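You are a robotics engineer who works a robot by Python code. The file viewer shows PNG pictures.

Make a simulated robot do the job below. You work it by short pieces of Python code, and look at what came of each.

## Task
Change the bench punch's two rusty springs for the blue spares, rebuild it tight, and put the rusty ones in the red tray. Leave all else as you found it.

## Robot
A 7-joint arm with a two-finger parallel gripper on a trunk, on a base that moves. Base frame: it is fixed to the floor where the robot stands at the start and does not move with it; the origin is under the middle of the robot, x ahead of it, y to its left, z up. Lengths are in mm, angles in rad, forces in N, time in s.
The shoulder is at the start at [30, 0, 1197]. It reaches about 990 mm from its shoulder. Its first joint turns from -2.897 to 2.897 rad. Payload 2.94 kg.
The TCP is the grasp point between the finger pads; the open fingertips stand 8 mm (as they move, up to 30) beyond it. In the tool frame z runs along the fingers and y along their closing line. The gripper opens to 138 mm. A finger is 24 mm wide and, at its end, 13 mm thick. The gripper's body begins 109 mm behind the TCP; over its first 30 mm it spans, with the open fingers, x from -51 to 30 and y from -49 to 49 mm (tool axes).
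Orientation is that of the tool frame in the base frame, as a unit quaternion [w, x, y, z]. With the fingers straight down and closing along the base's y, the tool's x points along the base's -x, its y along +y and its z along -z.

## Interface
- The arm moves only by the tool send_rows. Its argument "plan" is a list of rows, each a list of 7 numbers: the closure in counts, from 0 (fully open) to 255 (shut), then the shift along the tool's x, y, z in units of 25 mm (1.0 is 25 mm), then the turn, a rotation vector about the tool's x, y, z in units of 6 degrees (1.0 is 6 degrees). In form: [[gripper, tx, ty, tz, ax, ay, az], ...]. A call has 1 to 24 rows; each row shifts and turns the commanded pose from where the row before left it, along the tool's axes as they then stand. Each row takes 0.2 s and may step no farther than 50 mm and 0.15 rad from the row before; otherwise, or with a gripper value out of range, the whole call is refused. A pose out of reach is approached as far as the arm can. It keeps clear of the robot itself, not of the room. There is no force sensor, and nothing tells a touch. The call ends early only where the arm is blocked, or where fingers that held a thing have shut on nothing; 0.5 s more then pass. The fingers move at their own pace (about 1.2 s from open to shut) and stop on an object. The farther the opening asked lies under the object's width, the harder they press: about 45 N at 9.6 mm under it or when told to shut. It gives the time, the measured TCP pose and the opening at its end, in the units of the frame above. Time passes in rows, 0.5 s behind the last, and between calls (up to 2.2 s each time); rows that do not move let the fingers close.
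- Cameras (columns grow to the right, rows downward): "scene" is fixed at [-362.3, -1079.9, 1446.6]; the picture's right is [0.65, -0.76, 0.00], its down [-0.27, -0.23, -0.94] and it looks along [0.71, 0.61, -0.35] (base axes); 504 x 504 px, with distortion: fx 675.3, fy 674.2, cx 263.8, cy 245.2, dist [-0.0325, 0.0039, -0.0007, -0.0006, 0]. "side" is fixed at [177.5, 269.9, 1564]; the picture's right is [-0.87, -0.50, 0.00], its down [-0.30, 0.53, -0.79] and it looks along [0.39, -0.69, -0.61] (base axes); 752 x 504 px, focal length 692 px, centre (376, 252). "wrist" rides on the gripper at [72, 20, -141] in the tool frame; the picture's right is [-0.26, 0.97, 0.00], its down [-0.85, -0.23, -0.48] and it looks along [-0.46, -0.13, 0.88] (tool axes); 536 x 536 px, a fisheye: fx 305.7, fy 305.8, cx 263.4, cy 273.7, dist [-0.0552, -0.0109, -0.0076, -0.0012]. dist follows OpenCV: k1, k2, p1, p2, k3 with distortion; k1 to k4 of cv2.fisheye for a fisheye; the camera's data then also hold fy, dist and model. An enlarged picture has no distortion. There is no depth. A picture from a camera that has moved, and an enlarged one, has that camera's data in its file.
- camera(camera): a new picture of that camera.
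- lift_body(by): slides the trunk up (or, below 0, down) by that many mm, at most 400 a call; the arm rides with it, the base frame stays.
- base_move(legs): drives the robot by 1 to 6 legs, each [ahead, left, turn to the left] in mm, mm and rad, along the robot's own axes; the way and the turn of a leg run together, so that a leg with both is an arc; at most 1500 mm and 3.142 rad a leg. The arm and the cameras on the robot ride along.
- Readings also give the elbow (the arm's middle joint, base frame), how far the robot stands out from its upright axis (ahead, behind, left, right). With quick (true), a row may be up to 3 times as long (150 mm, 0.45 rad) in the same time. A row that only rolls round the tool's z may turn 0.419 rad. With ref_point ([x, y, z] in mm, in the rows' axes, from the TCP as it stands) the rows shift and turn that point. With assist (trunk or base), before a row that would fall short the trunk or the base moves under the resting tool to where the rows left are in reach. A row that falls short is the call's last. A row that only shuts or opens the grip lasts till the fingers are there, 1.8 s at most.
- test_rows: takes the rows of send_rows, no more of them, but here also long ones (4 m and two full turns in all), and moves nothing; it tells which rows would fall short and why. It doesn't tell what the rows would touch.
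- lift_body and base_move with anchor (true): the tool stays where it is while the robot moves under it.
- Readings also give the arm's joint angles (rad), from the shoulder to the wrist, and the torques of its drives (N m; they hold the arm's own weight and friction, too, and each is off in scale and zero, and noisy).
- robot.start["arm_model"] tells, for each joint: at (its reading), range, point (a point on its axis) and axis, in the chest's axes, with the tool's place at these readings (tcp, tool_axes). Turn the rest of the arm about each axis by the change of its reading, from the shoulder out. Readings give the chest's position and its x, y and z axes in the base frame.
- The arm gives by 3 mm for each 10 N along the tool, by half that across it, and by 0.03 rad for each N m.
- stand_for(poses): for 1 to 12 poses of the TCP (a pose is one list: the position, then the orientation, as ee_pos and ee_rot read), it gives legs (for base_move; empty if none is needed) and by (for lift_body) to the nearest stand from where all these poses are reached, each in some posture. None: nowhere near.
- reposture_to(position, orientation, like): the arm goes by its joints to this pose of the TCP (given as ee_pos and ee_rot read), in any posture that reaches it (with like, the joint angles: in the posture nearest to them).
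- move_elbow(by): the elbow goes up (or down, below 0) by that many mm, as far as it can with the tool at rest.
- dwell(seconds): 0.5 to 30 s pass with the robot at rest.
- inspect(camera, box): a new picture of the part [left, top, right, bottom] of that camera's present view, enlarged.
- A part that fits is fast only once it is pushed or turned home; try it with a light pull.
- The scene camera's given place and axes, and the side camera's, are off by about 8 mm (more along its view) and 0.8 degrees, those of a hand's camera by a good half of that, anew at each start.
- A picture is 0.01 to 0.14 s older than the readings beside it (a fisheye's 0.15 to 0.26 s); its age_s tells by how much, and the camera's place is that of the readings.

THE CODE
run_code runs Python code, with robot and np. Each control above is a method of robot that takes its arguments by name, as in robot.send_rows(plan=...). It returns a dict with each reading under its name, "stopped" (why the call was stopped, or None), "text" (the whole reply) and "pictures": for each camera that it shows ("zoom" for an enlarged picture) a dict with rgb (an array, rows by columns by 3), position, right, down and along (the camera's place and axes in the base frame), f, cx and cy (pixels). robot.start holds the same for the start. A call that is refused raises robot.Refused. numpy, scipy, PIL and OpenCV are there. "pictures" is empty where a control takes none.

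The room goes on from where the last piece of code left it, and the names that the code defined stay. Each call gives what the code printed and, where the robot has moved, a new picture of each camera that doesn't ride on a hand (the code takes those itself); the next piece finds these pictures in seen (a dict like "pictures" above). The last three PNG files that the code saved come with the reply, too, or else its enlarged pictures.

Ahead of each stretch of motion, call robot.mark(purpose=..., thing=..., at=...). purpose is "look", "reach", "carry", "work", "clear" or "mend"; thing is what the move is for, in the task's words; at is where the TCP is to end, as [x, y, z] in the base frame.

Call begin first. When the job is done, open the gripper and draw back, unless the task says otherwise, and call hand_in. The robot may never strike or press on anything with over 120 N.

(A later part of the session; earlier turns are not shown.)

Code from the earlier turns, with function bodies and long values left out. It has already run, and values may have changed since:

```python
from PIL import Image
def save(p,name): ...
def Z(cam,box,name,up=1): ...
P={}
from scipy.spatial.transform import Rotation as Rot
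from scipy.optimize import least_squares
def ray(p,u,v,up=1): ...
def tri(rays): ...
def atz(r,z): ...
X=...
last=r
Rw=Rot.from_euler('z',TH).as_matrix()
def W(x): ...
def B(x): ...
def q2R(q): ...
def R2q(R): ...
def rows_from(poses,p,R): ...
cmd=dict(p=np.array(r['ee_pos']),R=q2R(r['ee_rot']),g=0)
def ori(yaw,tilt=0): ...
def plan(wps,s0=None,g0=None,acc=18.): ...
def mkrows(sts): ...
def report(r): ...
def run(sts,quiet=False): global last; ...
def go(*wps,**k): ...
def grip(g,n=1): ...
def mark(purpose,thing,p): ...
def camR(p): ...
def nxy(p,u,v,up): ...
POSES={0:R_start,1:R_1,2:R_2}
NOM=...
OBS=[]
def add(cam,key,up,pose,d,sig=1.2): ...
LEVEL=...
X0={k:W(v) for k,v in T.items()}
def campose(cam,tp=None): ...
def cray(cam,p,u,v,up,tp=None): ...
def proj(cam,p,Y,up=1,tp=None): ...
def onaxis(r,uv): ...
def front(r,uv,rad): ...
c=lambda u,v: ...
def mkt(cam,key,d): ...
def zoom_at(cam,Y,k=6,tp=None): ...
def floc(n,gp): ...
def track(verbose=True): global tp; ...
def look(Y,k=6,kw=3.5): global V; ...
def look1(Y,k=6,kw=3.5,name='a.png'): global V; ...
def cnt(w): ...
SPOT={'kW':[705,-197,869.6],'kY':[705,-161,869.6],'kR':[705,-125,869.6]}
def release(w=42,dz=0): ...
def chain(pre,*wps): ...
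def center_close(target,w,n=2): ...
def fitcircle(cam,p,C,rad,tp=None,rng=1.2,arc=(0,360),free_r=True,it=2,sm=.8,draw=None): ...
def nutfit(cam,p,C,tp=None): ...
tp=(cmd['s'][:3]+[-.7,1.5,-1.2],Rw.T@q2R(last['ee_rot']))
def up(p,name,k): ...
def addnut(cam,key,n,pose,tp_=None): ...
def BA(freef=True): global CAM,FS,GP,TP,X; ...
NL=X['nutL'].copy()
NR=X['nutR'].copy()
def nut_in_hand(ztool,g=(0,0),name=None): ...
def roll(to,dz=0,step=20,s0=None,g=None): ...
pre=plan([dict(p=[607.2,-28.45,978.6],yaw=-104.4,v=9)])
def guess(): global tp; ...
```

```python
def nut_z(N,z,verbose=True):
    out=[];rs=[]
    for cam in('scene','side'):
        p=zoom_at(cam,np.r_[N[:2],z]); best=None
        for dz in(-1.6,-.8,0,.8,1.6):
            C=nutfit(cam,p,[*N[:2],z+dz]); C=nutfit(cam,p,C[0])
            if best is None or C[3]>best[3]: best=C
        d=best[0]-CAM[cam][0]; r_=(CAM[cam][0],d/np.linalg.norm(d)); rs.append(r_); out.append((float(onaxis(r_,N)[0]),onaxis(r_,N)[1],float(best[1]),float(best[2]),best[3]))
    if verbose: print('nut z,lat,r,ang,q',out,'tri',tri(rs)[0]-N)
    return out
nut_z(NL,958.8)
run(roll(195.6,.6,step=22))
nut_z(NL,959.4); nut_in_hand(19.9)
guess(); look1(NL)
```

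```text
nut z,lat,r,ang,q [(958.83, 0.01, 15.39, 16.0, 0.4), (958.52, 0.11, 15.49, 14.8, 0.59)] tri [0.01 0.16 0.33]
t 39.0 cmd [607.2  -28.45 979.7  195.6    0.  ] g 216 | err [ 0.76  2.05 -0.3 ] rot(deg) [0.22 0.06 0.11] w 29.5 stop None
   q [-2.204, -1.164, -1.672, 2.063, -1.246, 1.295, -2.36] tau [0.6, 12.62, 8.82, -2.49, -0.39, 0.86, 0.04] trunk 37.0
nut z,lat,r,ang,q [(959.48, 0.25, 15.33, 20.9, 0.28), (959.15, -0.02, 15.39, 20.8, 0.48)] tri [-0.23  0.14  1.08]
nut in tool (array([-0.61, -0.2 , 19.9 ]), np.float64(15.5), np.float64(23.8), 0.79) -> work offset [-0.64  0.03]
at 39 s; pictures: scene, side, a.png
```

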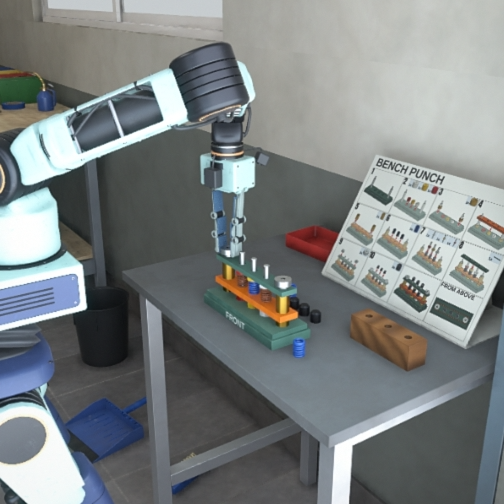

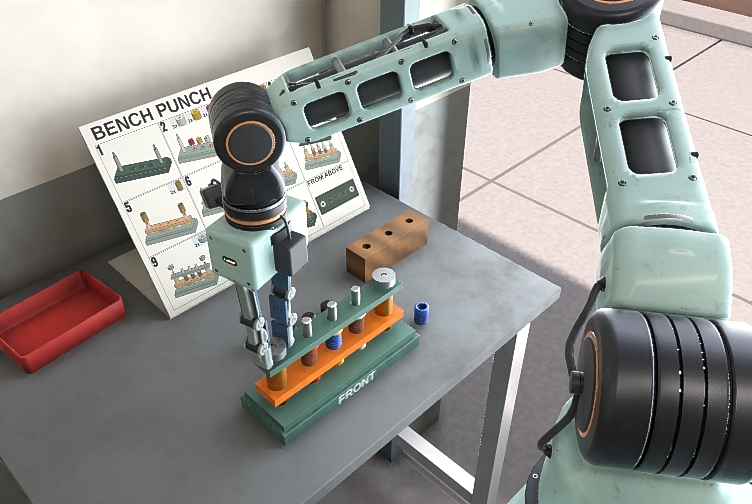

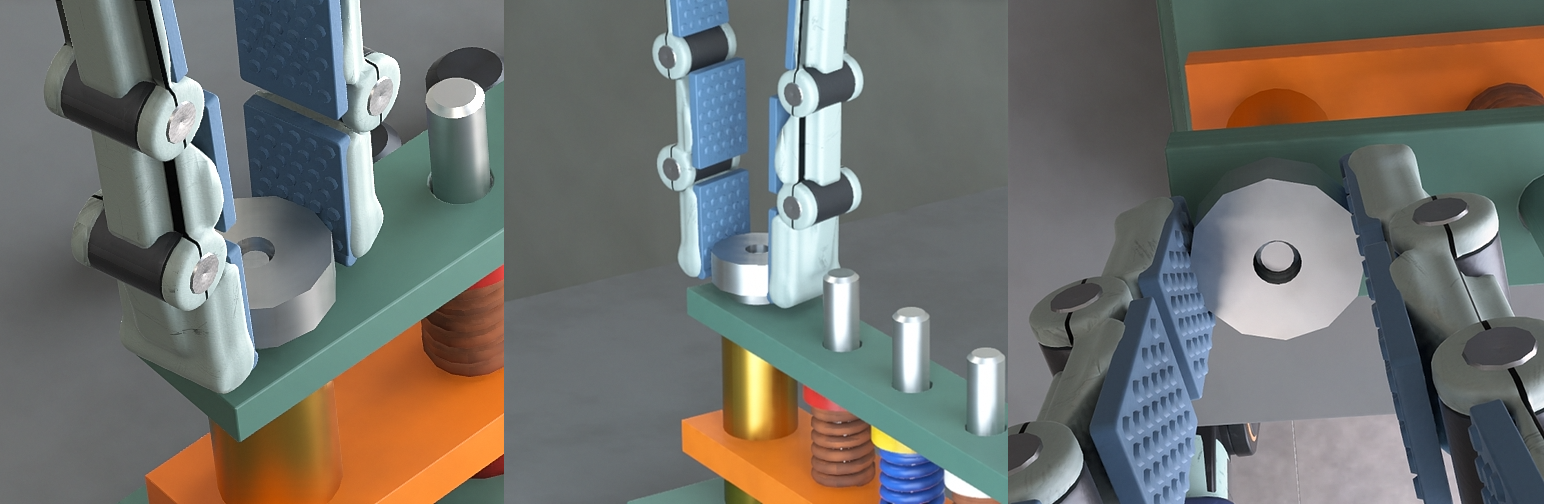

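```python
TURN={'L':305.}
def rewind(yaw,z,uv=None,close=True):
    s=cmd['s'].copy(); rows=[(s,cnt(41))]+roll(yaw,z-s[2],step=23,g=cnt(41))
    if uv is not None:
        for i,(st,g) in enumerate(rows[1:]): st[:2]+=(np.array(uv)-s[:2])*(i+1)/(len(rows)-1)
    if close: rows.append((rows[-1][0].copy(),cnt(21)))
    run(rows)
rewind(-99.2,979.6)
nut_in_hand(19.9)
run(roll(220,1.1+1.8,step=22)); TURN['L']+=319.2
nut_z(NL,961); nut_in_hand(19.9)
guess(); look1(NL)
```

```text
t 43.3 cmd [607.2  -28.45 979.6  -99.2    0.  ] g 216 | err [-0.32  0.31  0.7 ] rot(deg) [-0.18  0.32 -0.3 ] w 32.0 stop None
   q [-2.456, -0.639, -2.194, 2.063, -0.726, 0.82, 2.436] tau [-0.09, 10.71, 5.92, -5.91, -0.09, -0.14, -0.03] trunk 37.0
nut in tool (array([ 1. , -0.2, 19.9]), np.float64(15.54), np.float64(28.4), 1.0) -> work offset [-0.04  1.02]
t 46.9 cmd [607.2  -28.45 982.5  220.     0.  ] g 216 | err [-2.25  2.06 -1.7 ] rot(deg) [0.05 0.15 0.07] w 32.0 stop None
   q [-2.199, -1.211, -1.637, 2.066, -1.276, 1.347, -2.763] tau [0.61, 13.97, 12.86, -4.21, -0.95, 0.04, 0.02] trunk 37.0
nut z,lat,r,ang,q [(960.5, 0.06, 15.43, 10.4, 0.51), (960.33, 0.06, 15.44, 10.4, 0.31)] tri [-0.03  0.1   2.07]
nut in tool (array([ 1.01, -0.21, 19.9 ]), np.float64(15.53), np.float64(28.4), 0.91) -> work offset [0.64 0.81]
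at 47 s; pictures: scene, side, a.png
```

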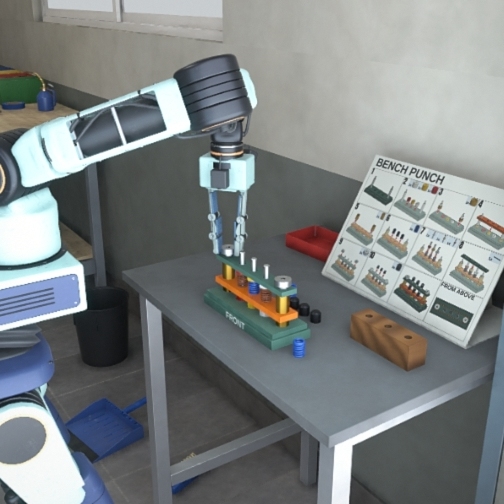

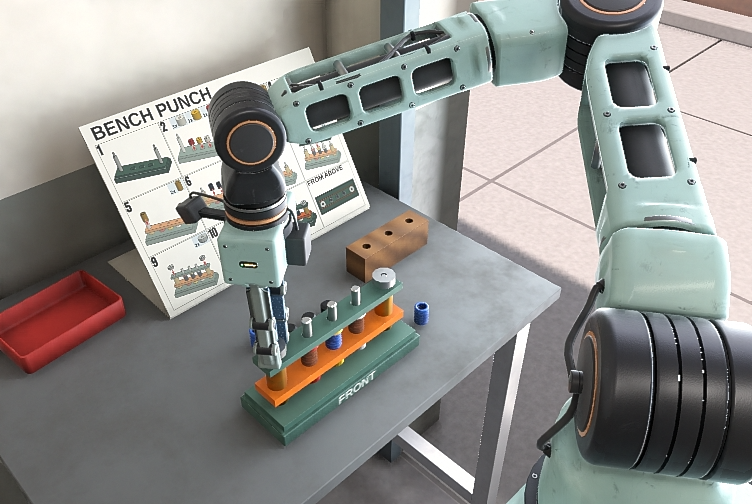

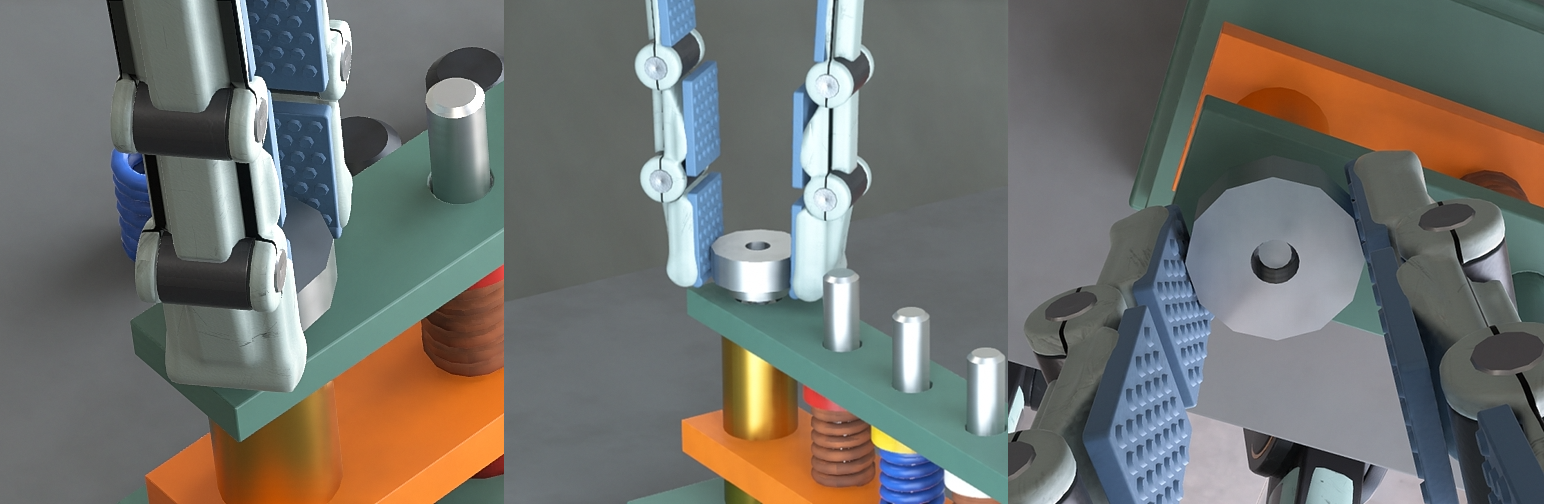

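```python
def stroke(to,dz,uv=None,step=22):
    rows=roll(to,dz,step=step)
    if uv is not None:
        for i,(st,g) in enumerate(rows): st[:2]+=(np.array(uv)-cmd['s'][:2])*min(1,(i+1)/4)
    run(rows)
rewind(-109.6,980.7,uv=[607.2,-27.7])
nut_in_hand(19.9)
stroke(220.4,1.15+2.2,uv=[607.2,-28.6]); TURN['L']+=330
nut_z(NL,962.3); nut_in_hand(19.9)
guess(); look1(NL)
```

```text
t 51.6 cmd [ 607.2  -27.7  980.7 -109.6    0. ] g 216 | err [ 0.71 -1.2   1.3 ] rot(deg) [-0.25 -0.07 -0.02] w 30.3 stop None
   q [-2.48, -0.611, -2.229, 2.066, -0.693, 0.801, 2.588] tau [-0.65, 11.26, 5.26, -5.98, -0.29, -0.3, 0.06] trunk 37.0
nut in tool (array([ 1.52, -0.12, 19.9 ]), np.float64(15.49), np.float64(28.4), 0.92) -> work offset [0.4  1.47]
t 55.2 cmd [607.2  -28.6  984.05 220.4    0.  ] g 216 | err [0.06 1.7  0.25] rot(deg) [0.05 0.15 0.39] w 29.8 stop None
   q [-2.197, -1.208, -1.63, 2.063, -1.271, 1.354, -2.78] tau [0.56, 13.55, 11.5, -4.49, -1.13, 0.23, 0.0] trunk 37.0
nut z,lat,r,ang,q [(961.72, -0.0, 15.38, 16.5, 0.5), (962.11, -0.59, 15.53, 11.8, 0.31)] tri [-0.28 -0.54  3.61]
nut in tool (array([ 1.25, -0.14, 19.9 ]), np.float64(15.47), np.float64(23.2), 0.76) -> work offset [0.87 0.92]
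at 55 s; pictures: scene, side, a.png
```

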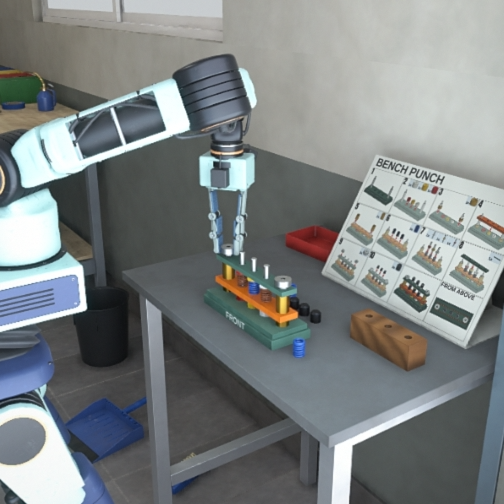

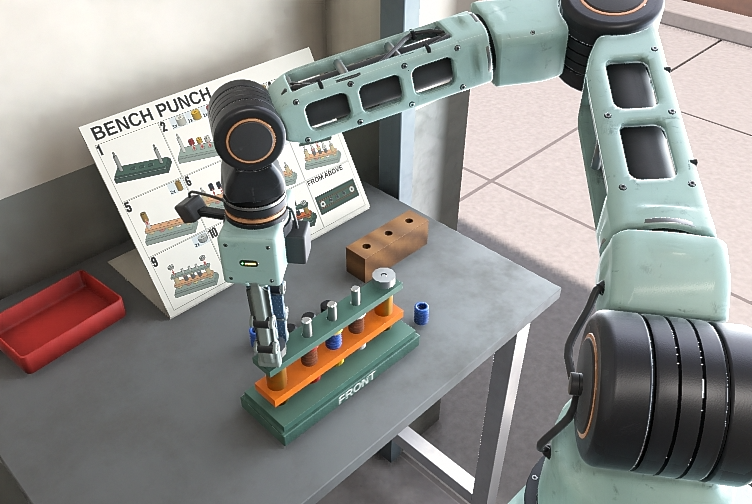

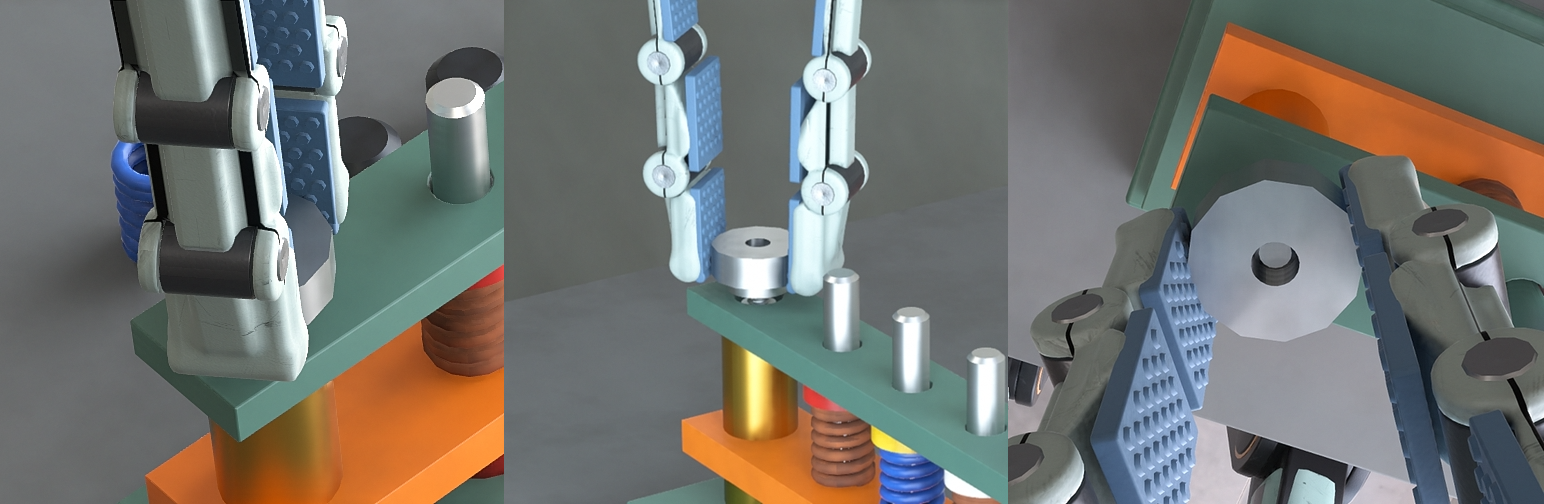

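```python
def nut_meas(z=19.9):
    p=zoom_at('wrist',np.array([0,0,z]),4,None); best=None
    for g in[(0,0),(1.2,0),(-1.2,0),(0,1.2),(0,-1.2)]:
        C=nutfit('wrist',p,[*g,z]);C=nutfit('wrist',p,C[0])
        if best is None or C[3]>best[3]: best=C
        if best[3]>.9: break
    C=nutfit('wrist',p,best[0]); o=CAM['wrist'][0]; Y=o+(C[0]-o)*15.55/C[1]
    Rt=Rw.T@cmd['R']; off=Rt@Y; dy=-((C[2]+15)%30-15)
    print('nut tool',Y,'r',C[1],'q',C[3],'work off',off,'dyaw %.1f'%dy); return off,dy,C[3]
def nut_close(z=19.9,dzmax=1.5):
    off,dy,q=nut_meas(z); assert q>.55 and np.abs(off[:2]).max()<3
    s=cmd['s'].copy(); s[:2]+=off[:2]; s[2]+=np.clip(off[2]+z,-dzmax,dzmax)*.7; s[3]+=np.clip(dy,-8,8)
    run([(s,cnt(21))]*2)
rewind(-104,982,uv=[607.2,-27.9],close=False)
nut_close(); nut_meas()
stroke(226,1.15+2.2); TURN['L']+=335
nut_z(NL,963.3); nut_meas()
guess(); look1(NL)
```

```text
t 59.3 cmd [ 607.2  -27.9  982.  -104.     0. ] g 179 | err [ 0.57 -0.1   2.4 ] rot(deg) [-0.24 -0.08  0.02] w 40.7 stop None
   q [-2.454, -0.625, -2.194, 2.065, -0.716, 0.817, 2.508] tau [-0.06, 10.32, 5.88, -5.53, 0.01, -0.1, 0.05] trunk 37.0
nut tool [ 1.48 -0.93 20.74] r 15.47 q 1.0 work off [ -0.54   1.66 -20.74] dyaw 0.7
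t 59.8 cmd [ 606.66  -26.24  981.41 -103.3     0.  ] g 216 | err [-0.74 -1.44  2.89] rot(deg) [-0.32 -0.01 -0.27] w 31.2 stop None
   q [-2.456, -0.627, -2.192, 2.065, -0.717, 0.82, 2.503] tau [-2.0, 9.51, 6.3, -4.18, 0.26, -0.66, 0.09] trunk 37.0
nut tool [ 1.19 -0.24 21.06] r 15.44 q 1.0 work off [  0.04   1.22 -21.06] dyaw 1.4
t 63.4 cmd [606.66 -26.24 984.76 226.     0.  ] g 216 | err [ 0.31 -0.74  1.44] rot(deg) [ 0.1   0.06 -0.15] w 29.5 stop None
   q [-2.197, -1.218, -1.616, 2.065, -1.278, 1.37, -2.866] tau [-0.8, 11.37, 10.21, -2.26, -0.2, -0.29, -0.02] trunk 37.0
nut z,lat,r,ang,q [(963.75, 0.21, 15.63, 11.0, 0.5), (963.23, 0.45, 15.82, 7.7, 0.35)] tri [0.03 0.53 5.16]
nut tool [-0.27 -0.23 21.27] r 15.42 q 0.76 work off [ -0.35  -0.04 -21.27] dyaw -6.5
at 63 s; pictures: scene, side, a.png
```

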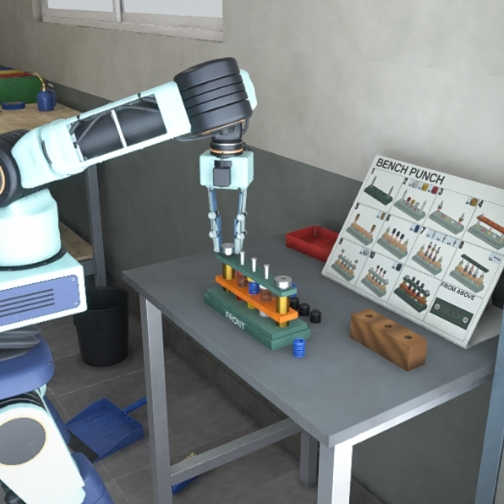

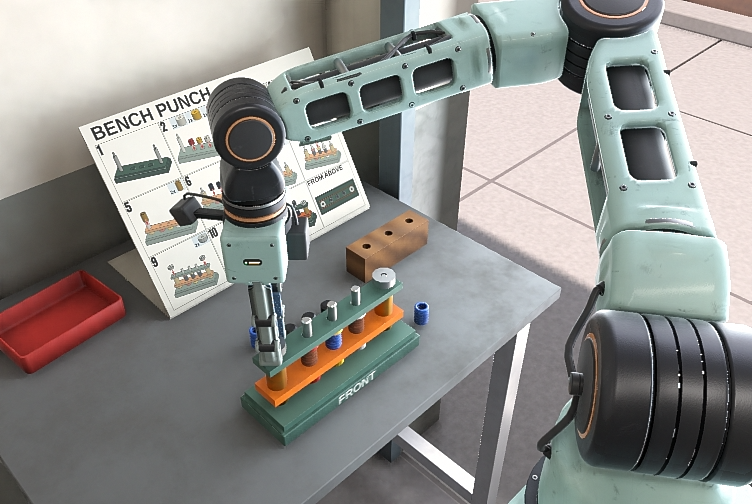

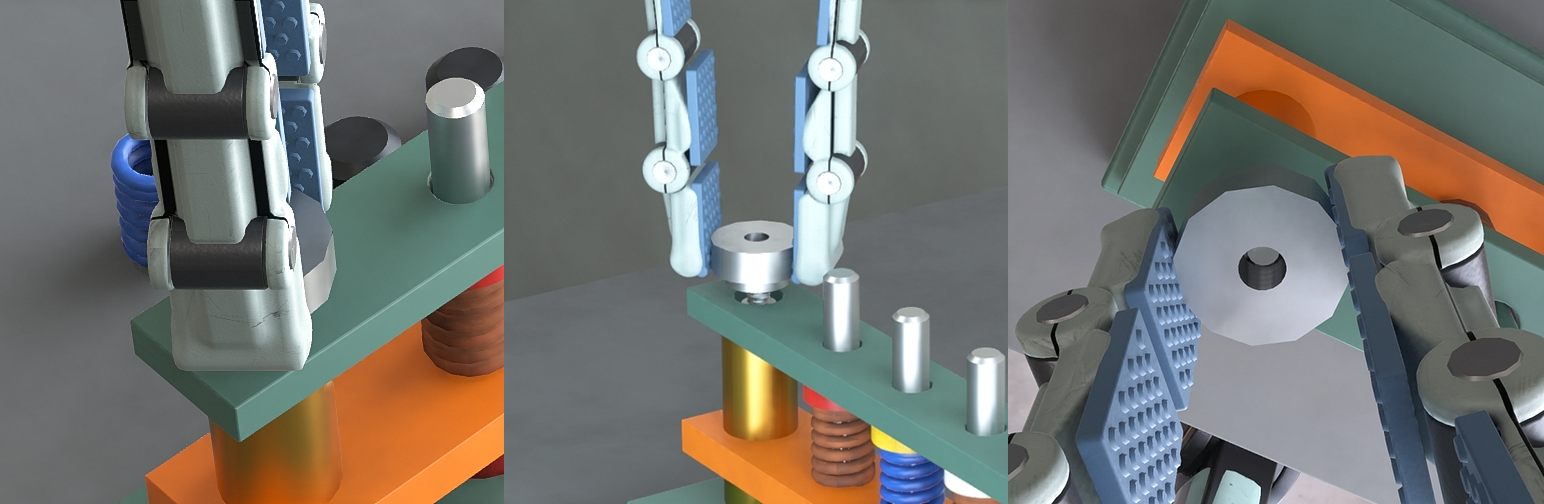

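```python
mark('carry','left nut',cmd['s'][:3]+[0,0,4])
go(dict(d=[0,-.4,4],v=2))
nut_z(NL,967.5); nut_meas(21)
guess(); look1(NL)
```

```text
t 64.3 cmd [606.66 -26.64 988.76 226.     0.  ] g 216 | err [0.13 0.34 1.74] rot(deg) [ 0.    0.   -0.26] w 29.5 stop None
   q [-2.196, -1.213, -1.607, 2.061, -1.269, 1.374, -2.864] tau [-0.53, 11.86, 10.11, -3.18, 0.0, -0.03, 0.09] trunk 37.0
nut z,lat,r,ang,q [(967.55, 0.52, 15.49, 9.0, 0.42), (966.6, 0.46, 15.74, 9.3, 0.34)] tri [-0.23  0.73  8.92]
nut tool [-0.28 -0.22 21.32] r 15.52 q 0.79 work off [ -0.36  -0.05 -21.32] dyaw -6.6
at 64 s; pictures: scene, side, a.png
```

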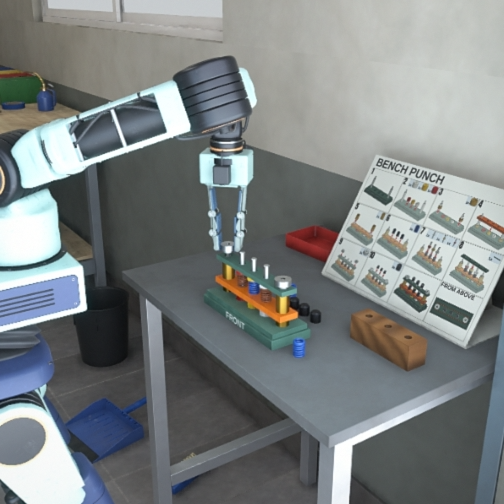

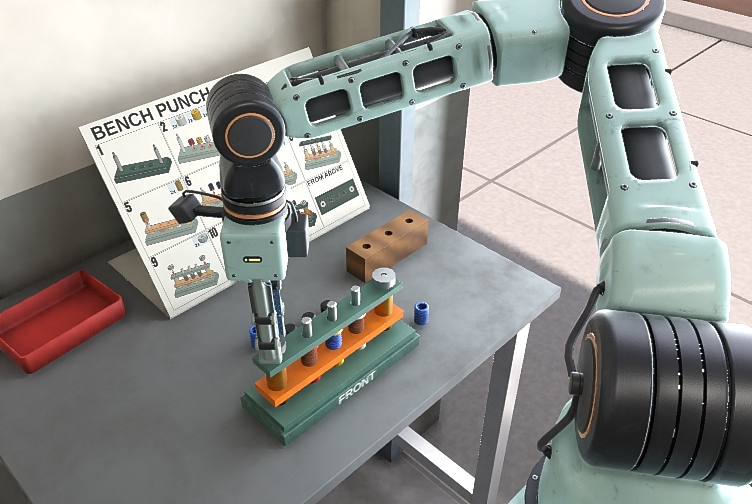

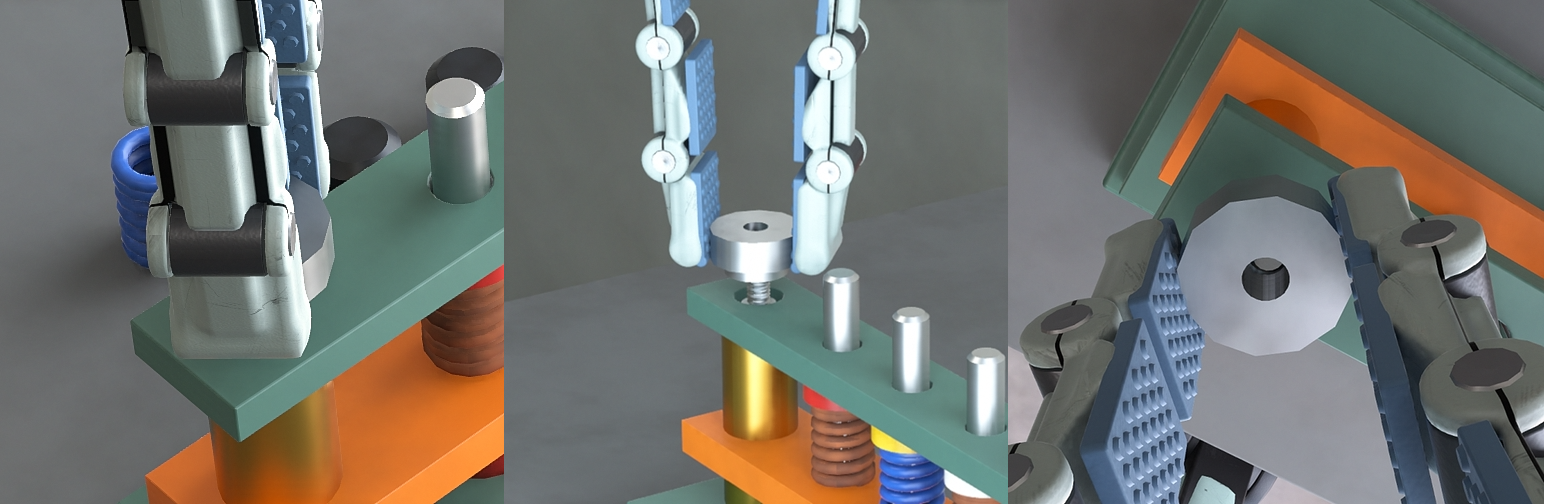

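```python
SPOT['nL']=[640,50,873.0]
mark('carry','left nut',SPOT['nL'])
go(dict(d=[0,0,10],v=6),dict(z=1022,yaw=215,r=18,v=25),dict(p=[640,50,1012],yaw=165,r=40),dict(z=885,yaw=90.3),dict(z=873,v=6))
track(); nut_meas(21); look1(np.array([640,50,845.]))
```

```text
t 69.4 cmd [640.   50.  873.   90.3   0. ] g 216 | err [-0.9  -0.53  1.  ] rot(deg) [0.   0.   0.16] w 29.5 stop None
   q [-2.618, -1.103, -2.117, 1.908, -1.229, 0.944, -0.442] tau [0.01, 14.04, 8.53, -3.06, -0.04, -0.07, 0.02] trunk 37.0
TRUE [639.06  49.07 872.81] tip [638.99  49.14 839.81] true-cmd [-0.94 -0.93 -0.19] true-read [-0.03 -0.4  -1.19] rot [0.13 0.12 0.04] n 7 rms 0.81 pins [-0.43  0.35 -2.3   2.51]
nut tool [-0.26 -0.22 21.32] r 15.52 q 0.85 work off [  0.22   0.26 -21.32] dyaw -6.6
at 69 s; pictures: scene, side, a.png
```

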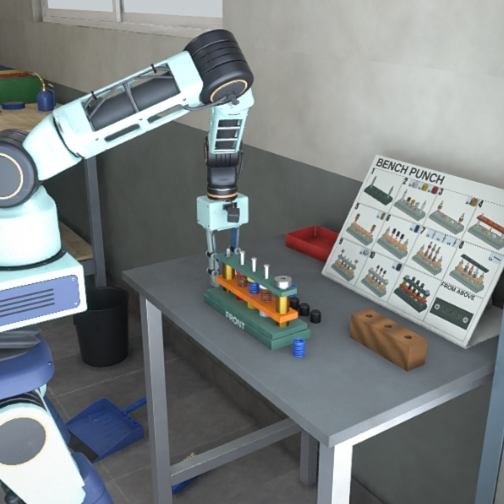

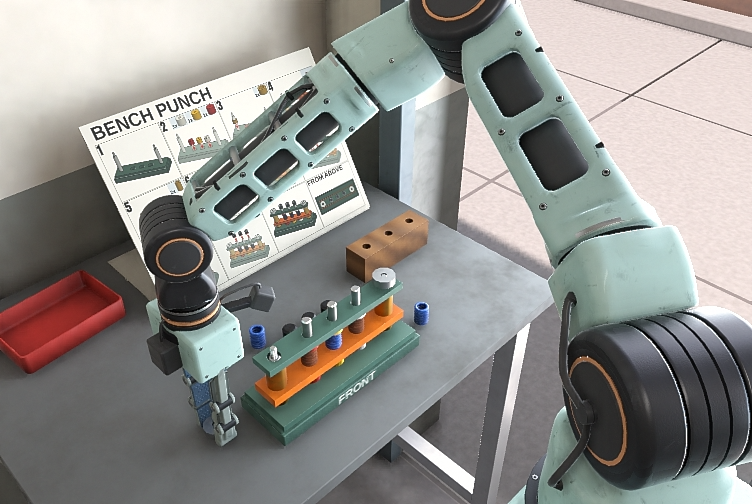

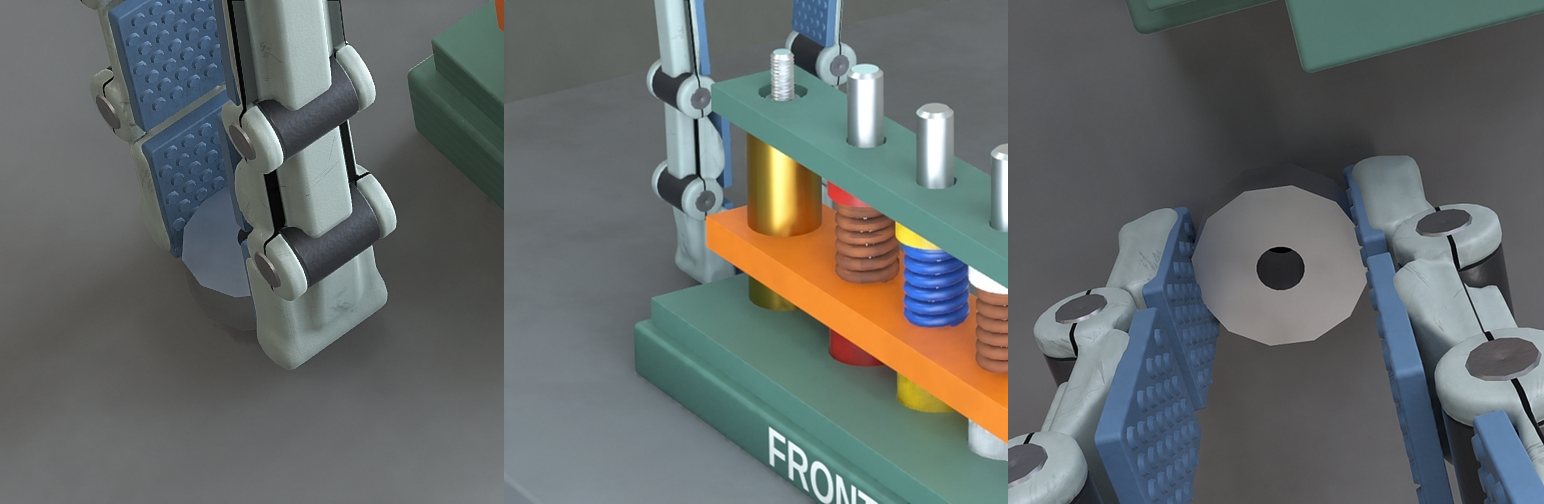

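```python
TRUE={'nL':np.array([639.2,49.4])}
mark('reach','right nut',[608.4,-216.4,979.6])
def path(w): return chain(release(44),dict(z=900,v=25,r=8,w=w),dict(z=1030,yaw=20,r=45,w=w),dict(p=[608.4,-216.4,1030],yaw=-120,r=22,w=w),dict(z=996,yaw=-134.4,v=25,w=w),dict(z=979.0,v=10,w=w))
try: run(path(20))
except robot.Refused as e: print(e); run(path(8.5))
nut_meas(); guess(); look1(NR)
```

```text
row 4 steps farther than a row can; nothing moved
t 73.3 cmd [ 630.62  -29.06 1030.    -21.55    0.  ] g 174 | err [ 0.85 -1.08  0.7 ] rot(deg) [ 0.    0.   -0.03] w 44.0 stop None
   q [-2.424, -0.59, -2.138, 1.951, -0.616, 0.946, 0.97] tau [-0.72, 10.38, 5.68, -6.46, -0.11, 0.0, 0.08] trunk 37.0
t 76.8 cmd [ 608.4 -216.4  979.  -134.4    0. ] g 174 | err [-1.96 -1.33  2.1 ] rot(deg) [ 0.16 -0.04  0.03] w 44.0 stop None
   q [-2.124, -0.644, -2.307, 1.967, -0.651, 0.82, 2.525] tau [-0.3, 12.36, 5.54, -5.33, -0.18, -0.3, 0.06] trunk 37.0
nut tool [ 0.57 -0.6  22.45] r 15.31 q 0.97 work off [ -0.03   0.83 -22.45] dyaw -0.2
at 77 s; pictures: scene, side, a.png
```

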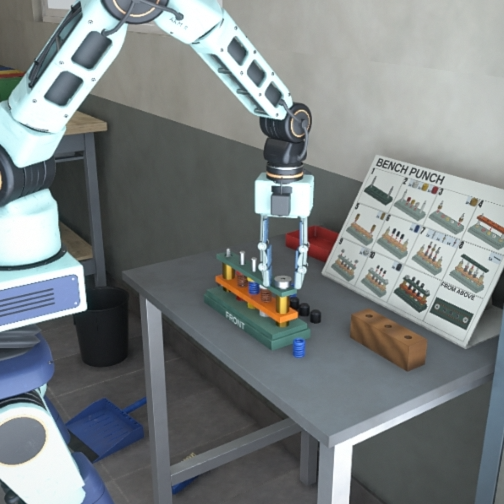

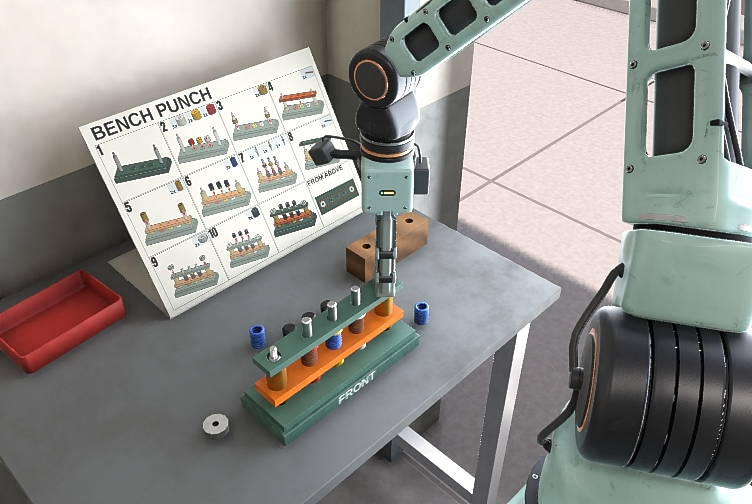

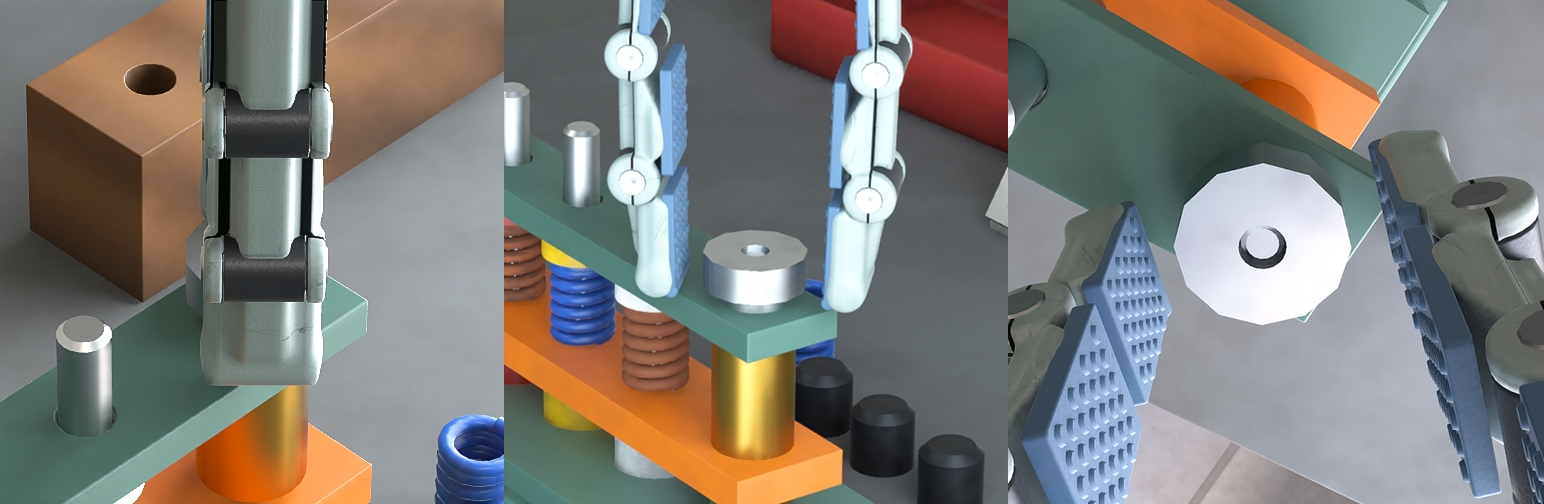

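```python
mark('work','right nut',cmd['s'])
nut_close(20.3)
stroke(195.6,1.15,step=20); nut_z(NR,959.5); off,dy,q=nut_meas(20.5)
for i in range(2):
    y=cmd['s'][3]-dy*-1-330 if False else -134.4
    rewind(y,cmd['s'][2],close=False); nut_close(20.3)
    stroke(195.6,1.15+(1.5 if i==1 else 0)); nut_z(NR,960.7+1.15*i); nut_meas(20.5)
guess(); look1(NR)
```

```text
nut tool [ 0.54 -0.61 22.53] r 15.34 q 0.97 work off [ -0.06   0.81 -22.53] dyaw -0.2
t 77.3 cmd [ 608.34 -215.59  977.95 -134.6     0.  ] g 216 | err [ 0.49 -1.39  1.25] rot(deg) [ 0.16 -0.04  0.23] w 32.3 stop None
   q [-2.128, -0.646, -2.309, 1.967, -0.653, 0.82, 2.529] tau [-0.35, 12.28, 5.39, -4.79, -0.12, -0.34, 0.17] trunk 37.0
t 81.3 cmd [ 608.34 -215.59  979.1   195.6     0.  ] g 216 | err [-0.66 -0.98  1.4 ] rot(deg) [-0.03  0.11 -0.  ] w 32.3 stop None
   q [-1.819, -1.236, -1.653, 1.963, -1.286, 1.374, -2.819] tau [-0.68, 12.14, 9.54, -2.3, -0.02, -0.06, -0.02] trunk 37.0
nut z,lat,r,ang,q [(959.37, 0.44, 15.3, 18.9, 0.35), (959.52, -0.25, 15.33, 14.5, 0.49)] tri [-0.43 -0.    1.23]
nut tool [-0.31 -0.19 20.19] r 15.58 q 0.91 work off [ -0.35   0.1  -20.19] dyaw -0.2
t 85.3 cmd [ 608.34 -215.59  979.1  -134.4     0.  ] g 179 | err [ 0.95 -1.58  1.3 ] rot(deg) [ 0.    0.   -0.44] w 40.8 stop None
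   q [-2.129, -0.641, -2.313, 1.969, -0.648, 0.819, 2.534] tau [-0.08, 12.72, 5.68, -5.84, -0.15, -0.2, -0.01] trunk 37.0
nut tool [-0.49  0.87 19.88] r 15.59 q 0.99 work off [  0.28  -0.96 -19.88] dyaw -3.4
t 86.0 cmd [ 608.61 -216.54  979.39 -137.8     0.  ] g 216 | err [-0.98 -0.24  0.81] rot(deg) [ 0.06 -0.1   0.12] w 29.5 stop None
   q [-2.136, -0.637, -2.323, 1.967, -0.639, 0.815, 2.574] tau [-0.45, 13.14, 5.11, -6.52, -0.53, -0.55, 0.11] trunk 37.0
t 89.7 cmd [ 608.61 -216.54  980.54  195.6     0.  ] g 216 | err [-1.13 -1.22  0.96] rot(deg) [-0.06  0.22  0.23] w 29.5 stop None
   q [-1.815, -1.241, -1.648, 1.965, -1.29, 1.381, -2.819] tau [0.28, 13.85, 11.42, -4.04, -1.17, -0.09, 0.01] trunk 37.0
nut z,lat,r,ang,q [(960.56, 0.31, 15.33, 24.3, 0.4), (960.59, -0.58, 14.99, 22.1, 0.42)] tri [-0.57 -0.25  2.41]
nut tool [ 0.55 -0.23 19.98] r 15.6 q 0.78 work off [  0.46   0.37 -19.98] dyaw 7.2
t 93.8 cmd [ 608.61 -216.54  980.54 -134.4     0.  ] g 179 | err [-0.24  0.06  2.26] rot(deg) [-0.2  -0.12 -0.22] w 41.1 stop None
   q [-2.119, -0.642, -2.297, 1.967, -0.656, 0.829, 2.538] tau [-1.35, 12.22, 5.82, -5.71, -0.1, -0.09, 0.0] trunk 37.0
nut tool [ 0.24 -0.01 20.41] r 15.54 q 0.99 work off [  0.16   0.18 -20.41] dyaw 5.9
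t 94.4 cmd [ 608.78 -216.36  980.47 -128.5     0.  ] g 216 | err [-0.36  0.1   2.43] rot(deg) [-0.19 -0.13  0.01] w 31.1 stop None
   q [-2.101, -0.653, -2.272, 1.967, -0.677, 0.836, 2.449] tau [-0.05, 11.75, 6.07, -6.3, -0.2, -0.2, -0.03] trunk 37.0
t 98.0 cmd [ 608.78 -216.36  983.12  195.6     0.  ] g 216 | err [-2.05  0.99  0.58] rot(deg) [-0.14  0.08 -0.  ] w 31.1 stop None
   q [-1.817, -1.241, -1.642, 1.965, -1.29, 1.386, -2.817] tau [0.26, 14.82, 12.6, -3.53, -0.58, -0.25, 0.06] trunk 37.0
nut z,lat,r,ang,q [(961.65, -0.34, 15.5, 18.7, 0.37), (961.88, 0.07, 15.56, 18.3, 0.43)] tri [ 0.27 -0.18  3.26]
nut tool [ 0.08 -0.21 20.61] r 15.54 q 0.85 work off [  0.02   0.23 -20.61] dyaw 2.3
at 98 s; pictures: scene, side, a.png
```

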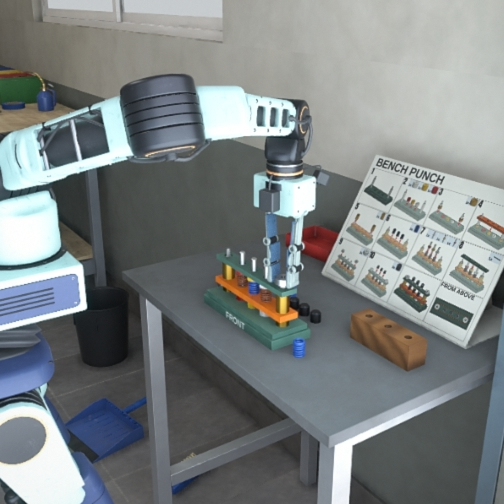

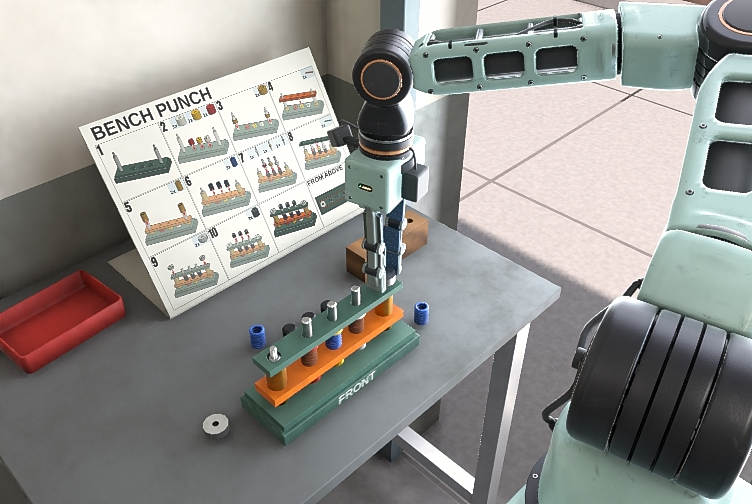

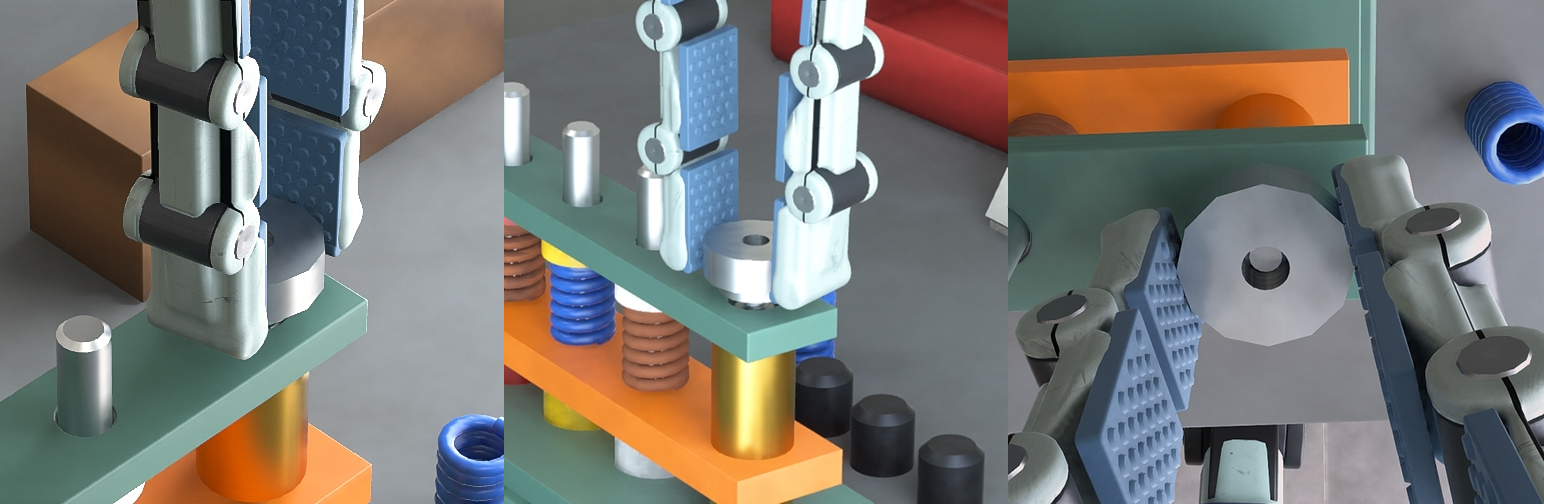

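```python
rewind(-102,981.5,close=False); nut_close(20.3)
stroke(90.3,.7+2.2); nut_z(NR,963.5); nut_meas(20.5)
track(); look1(NR)
```

```text
t 101.7 cmd [ 608.78 -216.36  981.5  -102.      0.  ] g 179 | err [-0.21 -0.06  4.4 ] rot(deg) [-0.17  0.16 -0.33] w 41.2 stop None
   q [-2.089, -0.66, -2.255, 1.963, -0.684, 0.852, 1.995] tau [-0.92, 11.59, 5.62, -5.65, -0.16, -0.07, -0.01] trunk 37.0
nut tool [ 0.38 -0.11 21.57] r 15.43 q 1.0 work off [ -0.03   0.4  -21.57] dyaw -1.3
t 102.4 cmd [ 608.75 -215.97  980.61 -103.3     0.  ] g 216 | err [-1.17 -2.91  2.69] rot(deg) [-0.16  0.16  0.15] w 30.9 stop None
   q [-2.094, -0.66, -2.26, 1.963, -0.684, 0.848, 2.011] tau [-0.47, 12.35, 6.34, -5.47, 0.08, -0.32, 0.03] trunk 37.0
t 104.9 cmd [ 608.75 -215.97  983.51   90.3     0.  ] g 216 | err [-0.65 -1.01  2.79] rot(deg) [-0.32 -0.04  0.25] w 29.4 stop None
   q [-1.829, -1.121, -1.723, 1.962, -1.199, 1.276, -1.023] tau [-0.6, 12.64, 9.54, -3.61, -0.02, -0.06, 0.14] trunk 37.0
nut z,lat,r,ang,q [(964.16, -0.51, 15.25, 7.2, 0.39), (964.67, 0.19, 15.09, 7.9, 0.47)] tri [ 0.49 -0.26  5.8 ]
nut tool [-0.01 -0.21 20.71] r 15.53 q 0.75 work off [  0.21   0.01 -20.71] dyaw 6.7
TRUE [ 608.1  -217.25  985.14] tip [ 608.15 -217.33  952.15] true-cmd [-0.65 -1.28  1.63] true-read [ 0.01 -0.28 -1.16] rot [-0.14 -0.08  0.24] n 15 rms 0.69 pins [-0.44 -0.03 -0.52 -0.1 ]
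at 105 s; pictures: scene, side, a.png
```

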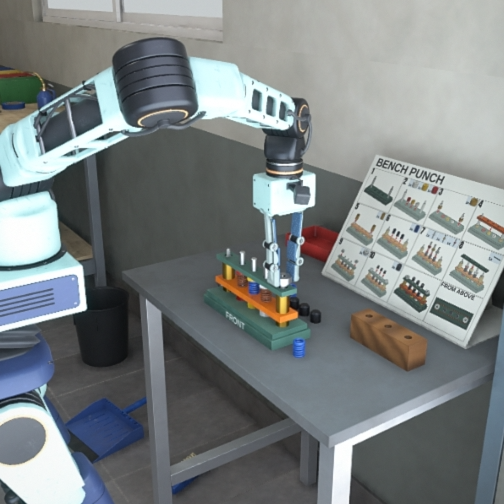

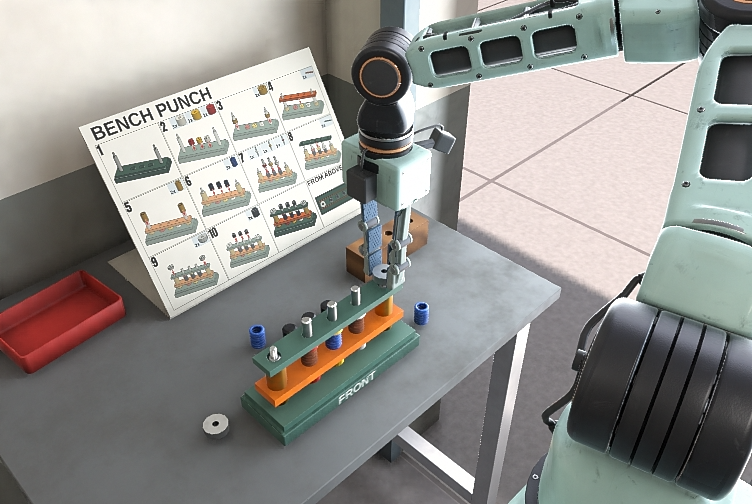

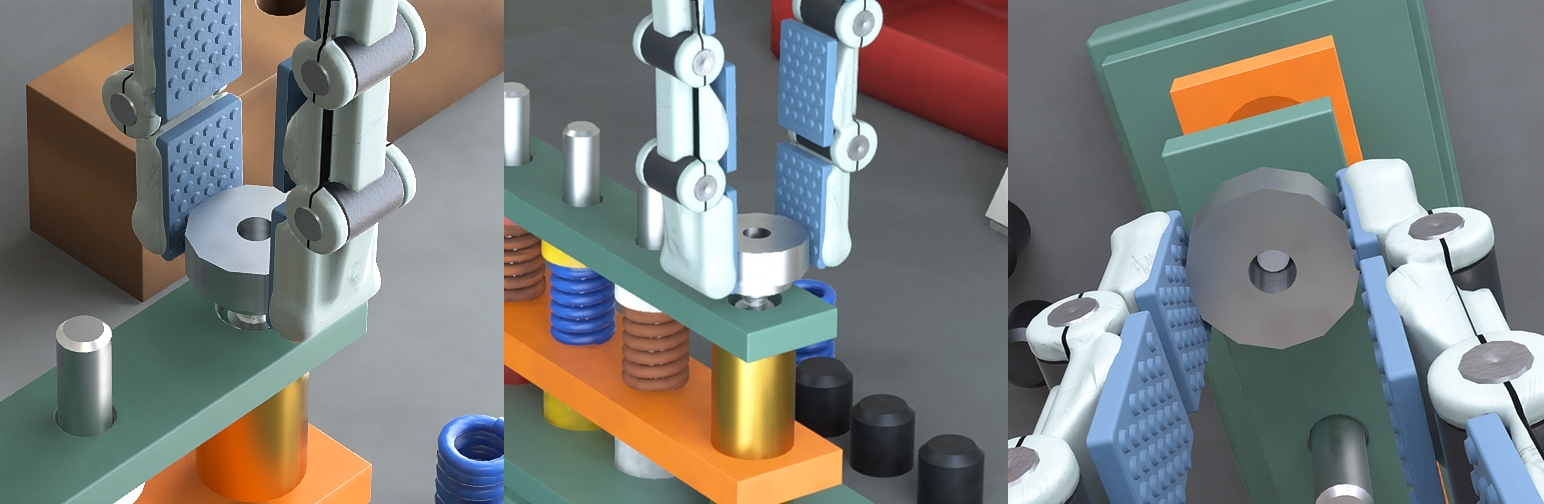

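```python
import inspect as _i
_track=track
def track(verbose=True):
    global tp
    s0=cmd['s'].copy(); cmd['s']=s0.copy(); cmd['s'][:3]=W(last['ee_pos'])+[0,-.2,-1.1]-np.array([-.4,1.2,.3])
    import io,contextlib
    b=io.StringIO()
    try:
        with contextlib.redirect_stdout(b): _track()
    finally: cmd['s']=s0
    t=b.getvalue().strip()
    if verbose: print('TRUE',tp[0],'tip',tp[0]+tp[1]@[0,0,33],'true-cmd',tp[0]-s0[:3],t[t.index('true-read'):])
    return tp
def resync():
    dR=np.degrees(Rot.from_matrix(tp[1]@cmd['R'].T@Rw).as_rotvec())
    s=cmd['s'].copy(); s[:3]=tp[0]; s[3]+=dR[2]; cmd.update(s=s,p=B(tp[0]),R=Rw@tp[1])
YAW=90.47
resync()
SPOT['nR']=[705,-240,872.1]
mark('carry','right nut',SPOT['nR'])
go(dict(p=[*NR[:2],997],v=6),dict(z=1022,r=18,v=25),dict(p=[705,-240,1005],r=50),dict(z=884),dict(z=872.1,v=6))
track(); nut_meas(21); look1(np.array([705,-240,845.]))
```

```text
t 107.5 cmd [ 705.   -240.    872.1    90.54    0.  ] g 216 | err [2.5  0.59 1.1 ] rot(deg) [-0.02  0.16 -0.24] w 29.4 stop None
   q [-2.135, -1.274, -2.04, 1.574, -1.241, 1.124, -1.159] tau [-0.7, 16.04, 9.12, -2.65, -0.15, -0.26, 0.15] trunk 37.0
TRUE [ 705.36 -239.31  872.85] tip [ 705.31 -239.22  839.85] true-cmd [0.36 0.69 0.75] true-read [-2.14  0.1  -0.35] rot [0.16 0.08 0.1 ] n 10 rms 1.35 pins [-0.31  0.7  -0.57  0.31]
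nut tool [-0.02 -0.21 20.68] r 15.58 q 0.81 work off [  0.21   0.02 -20.68] dyaw 6.7
at 108 s; pictures: scene, side, a.png
```

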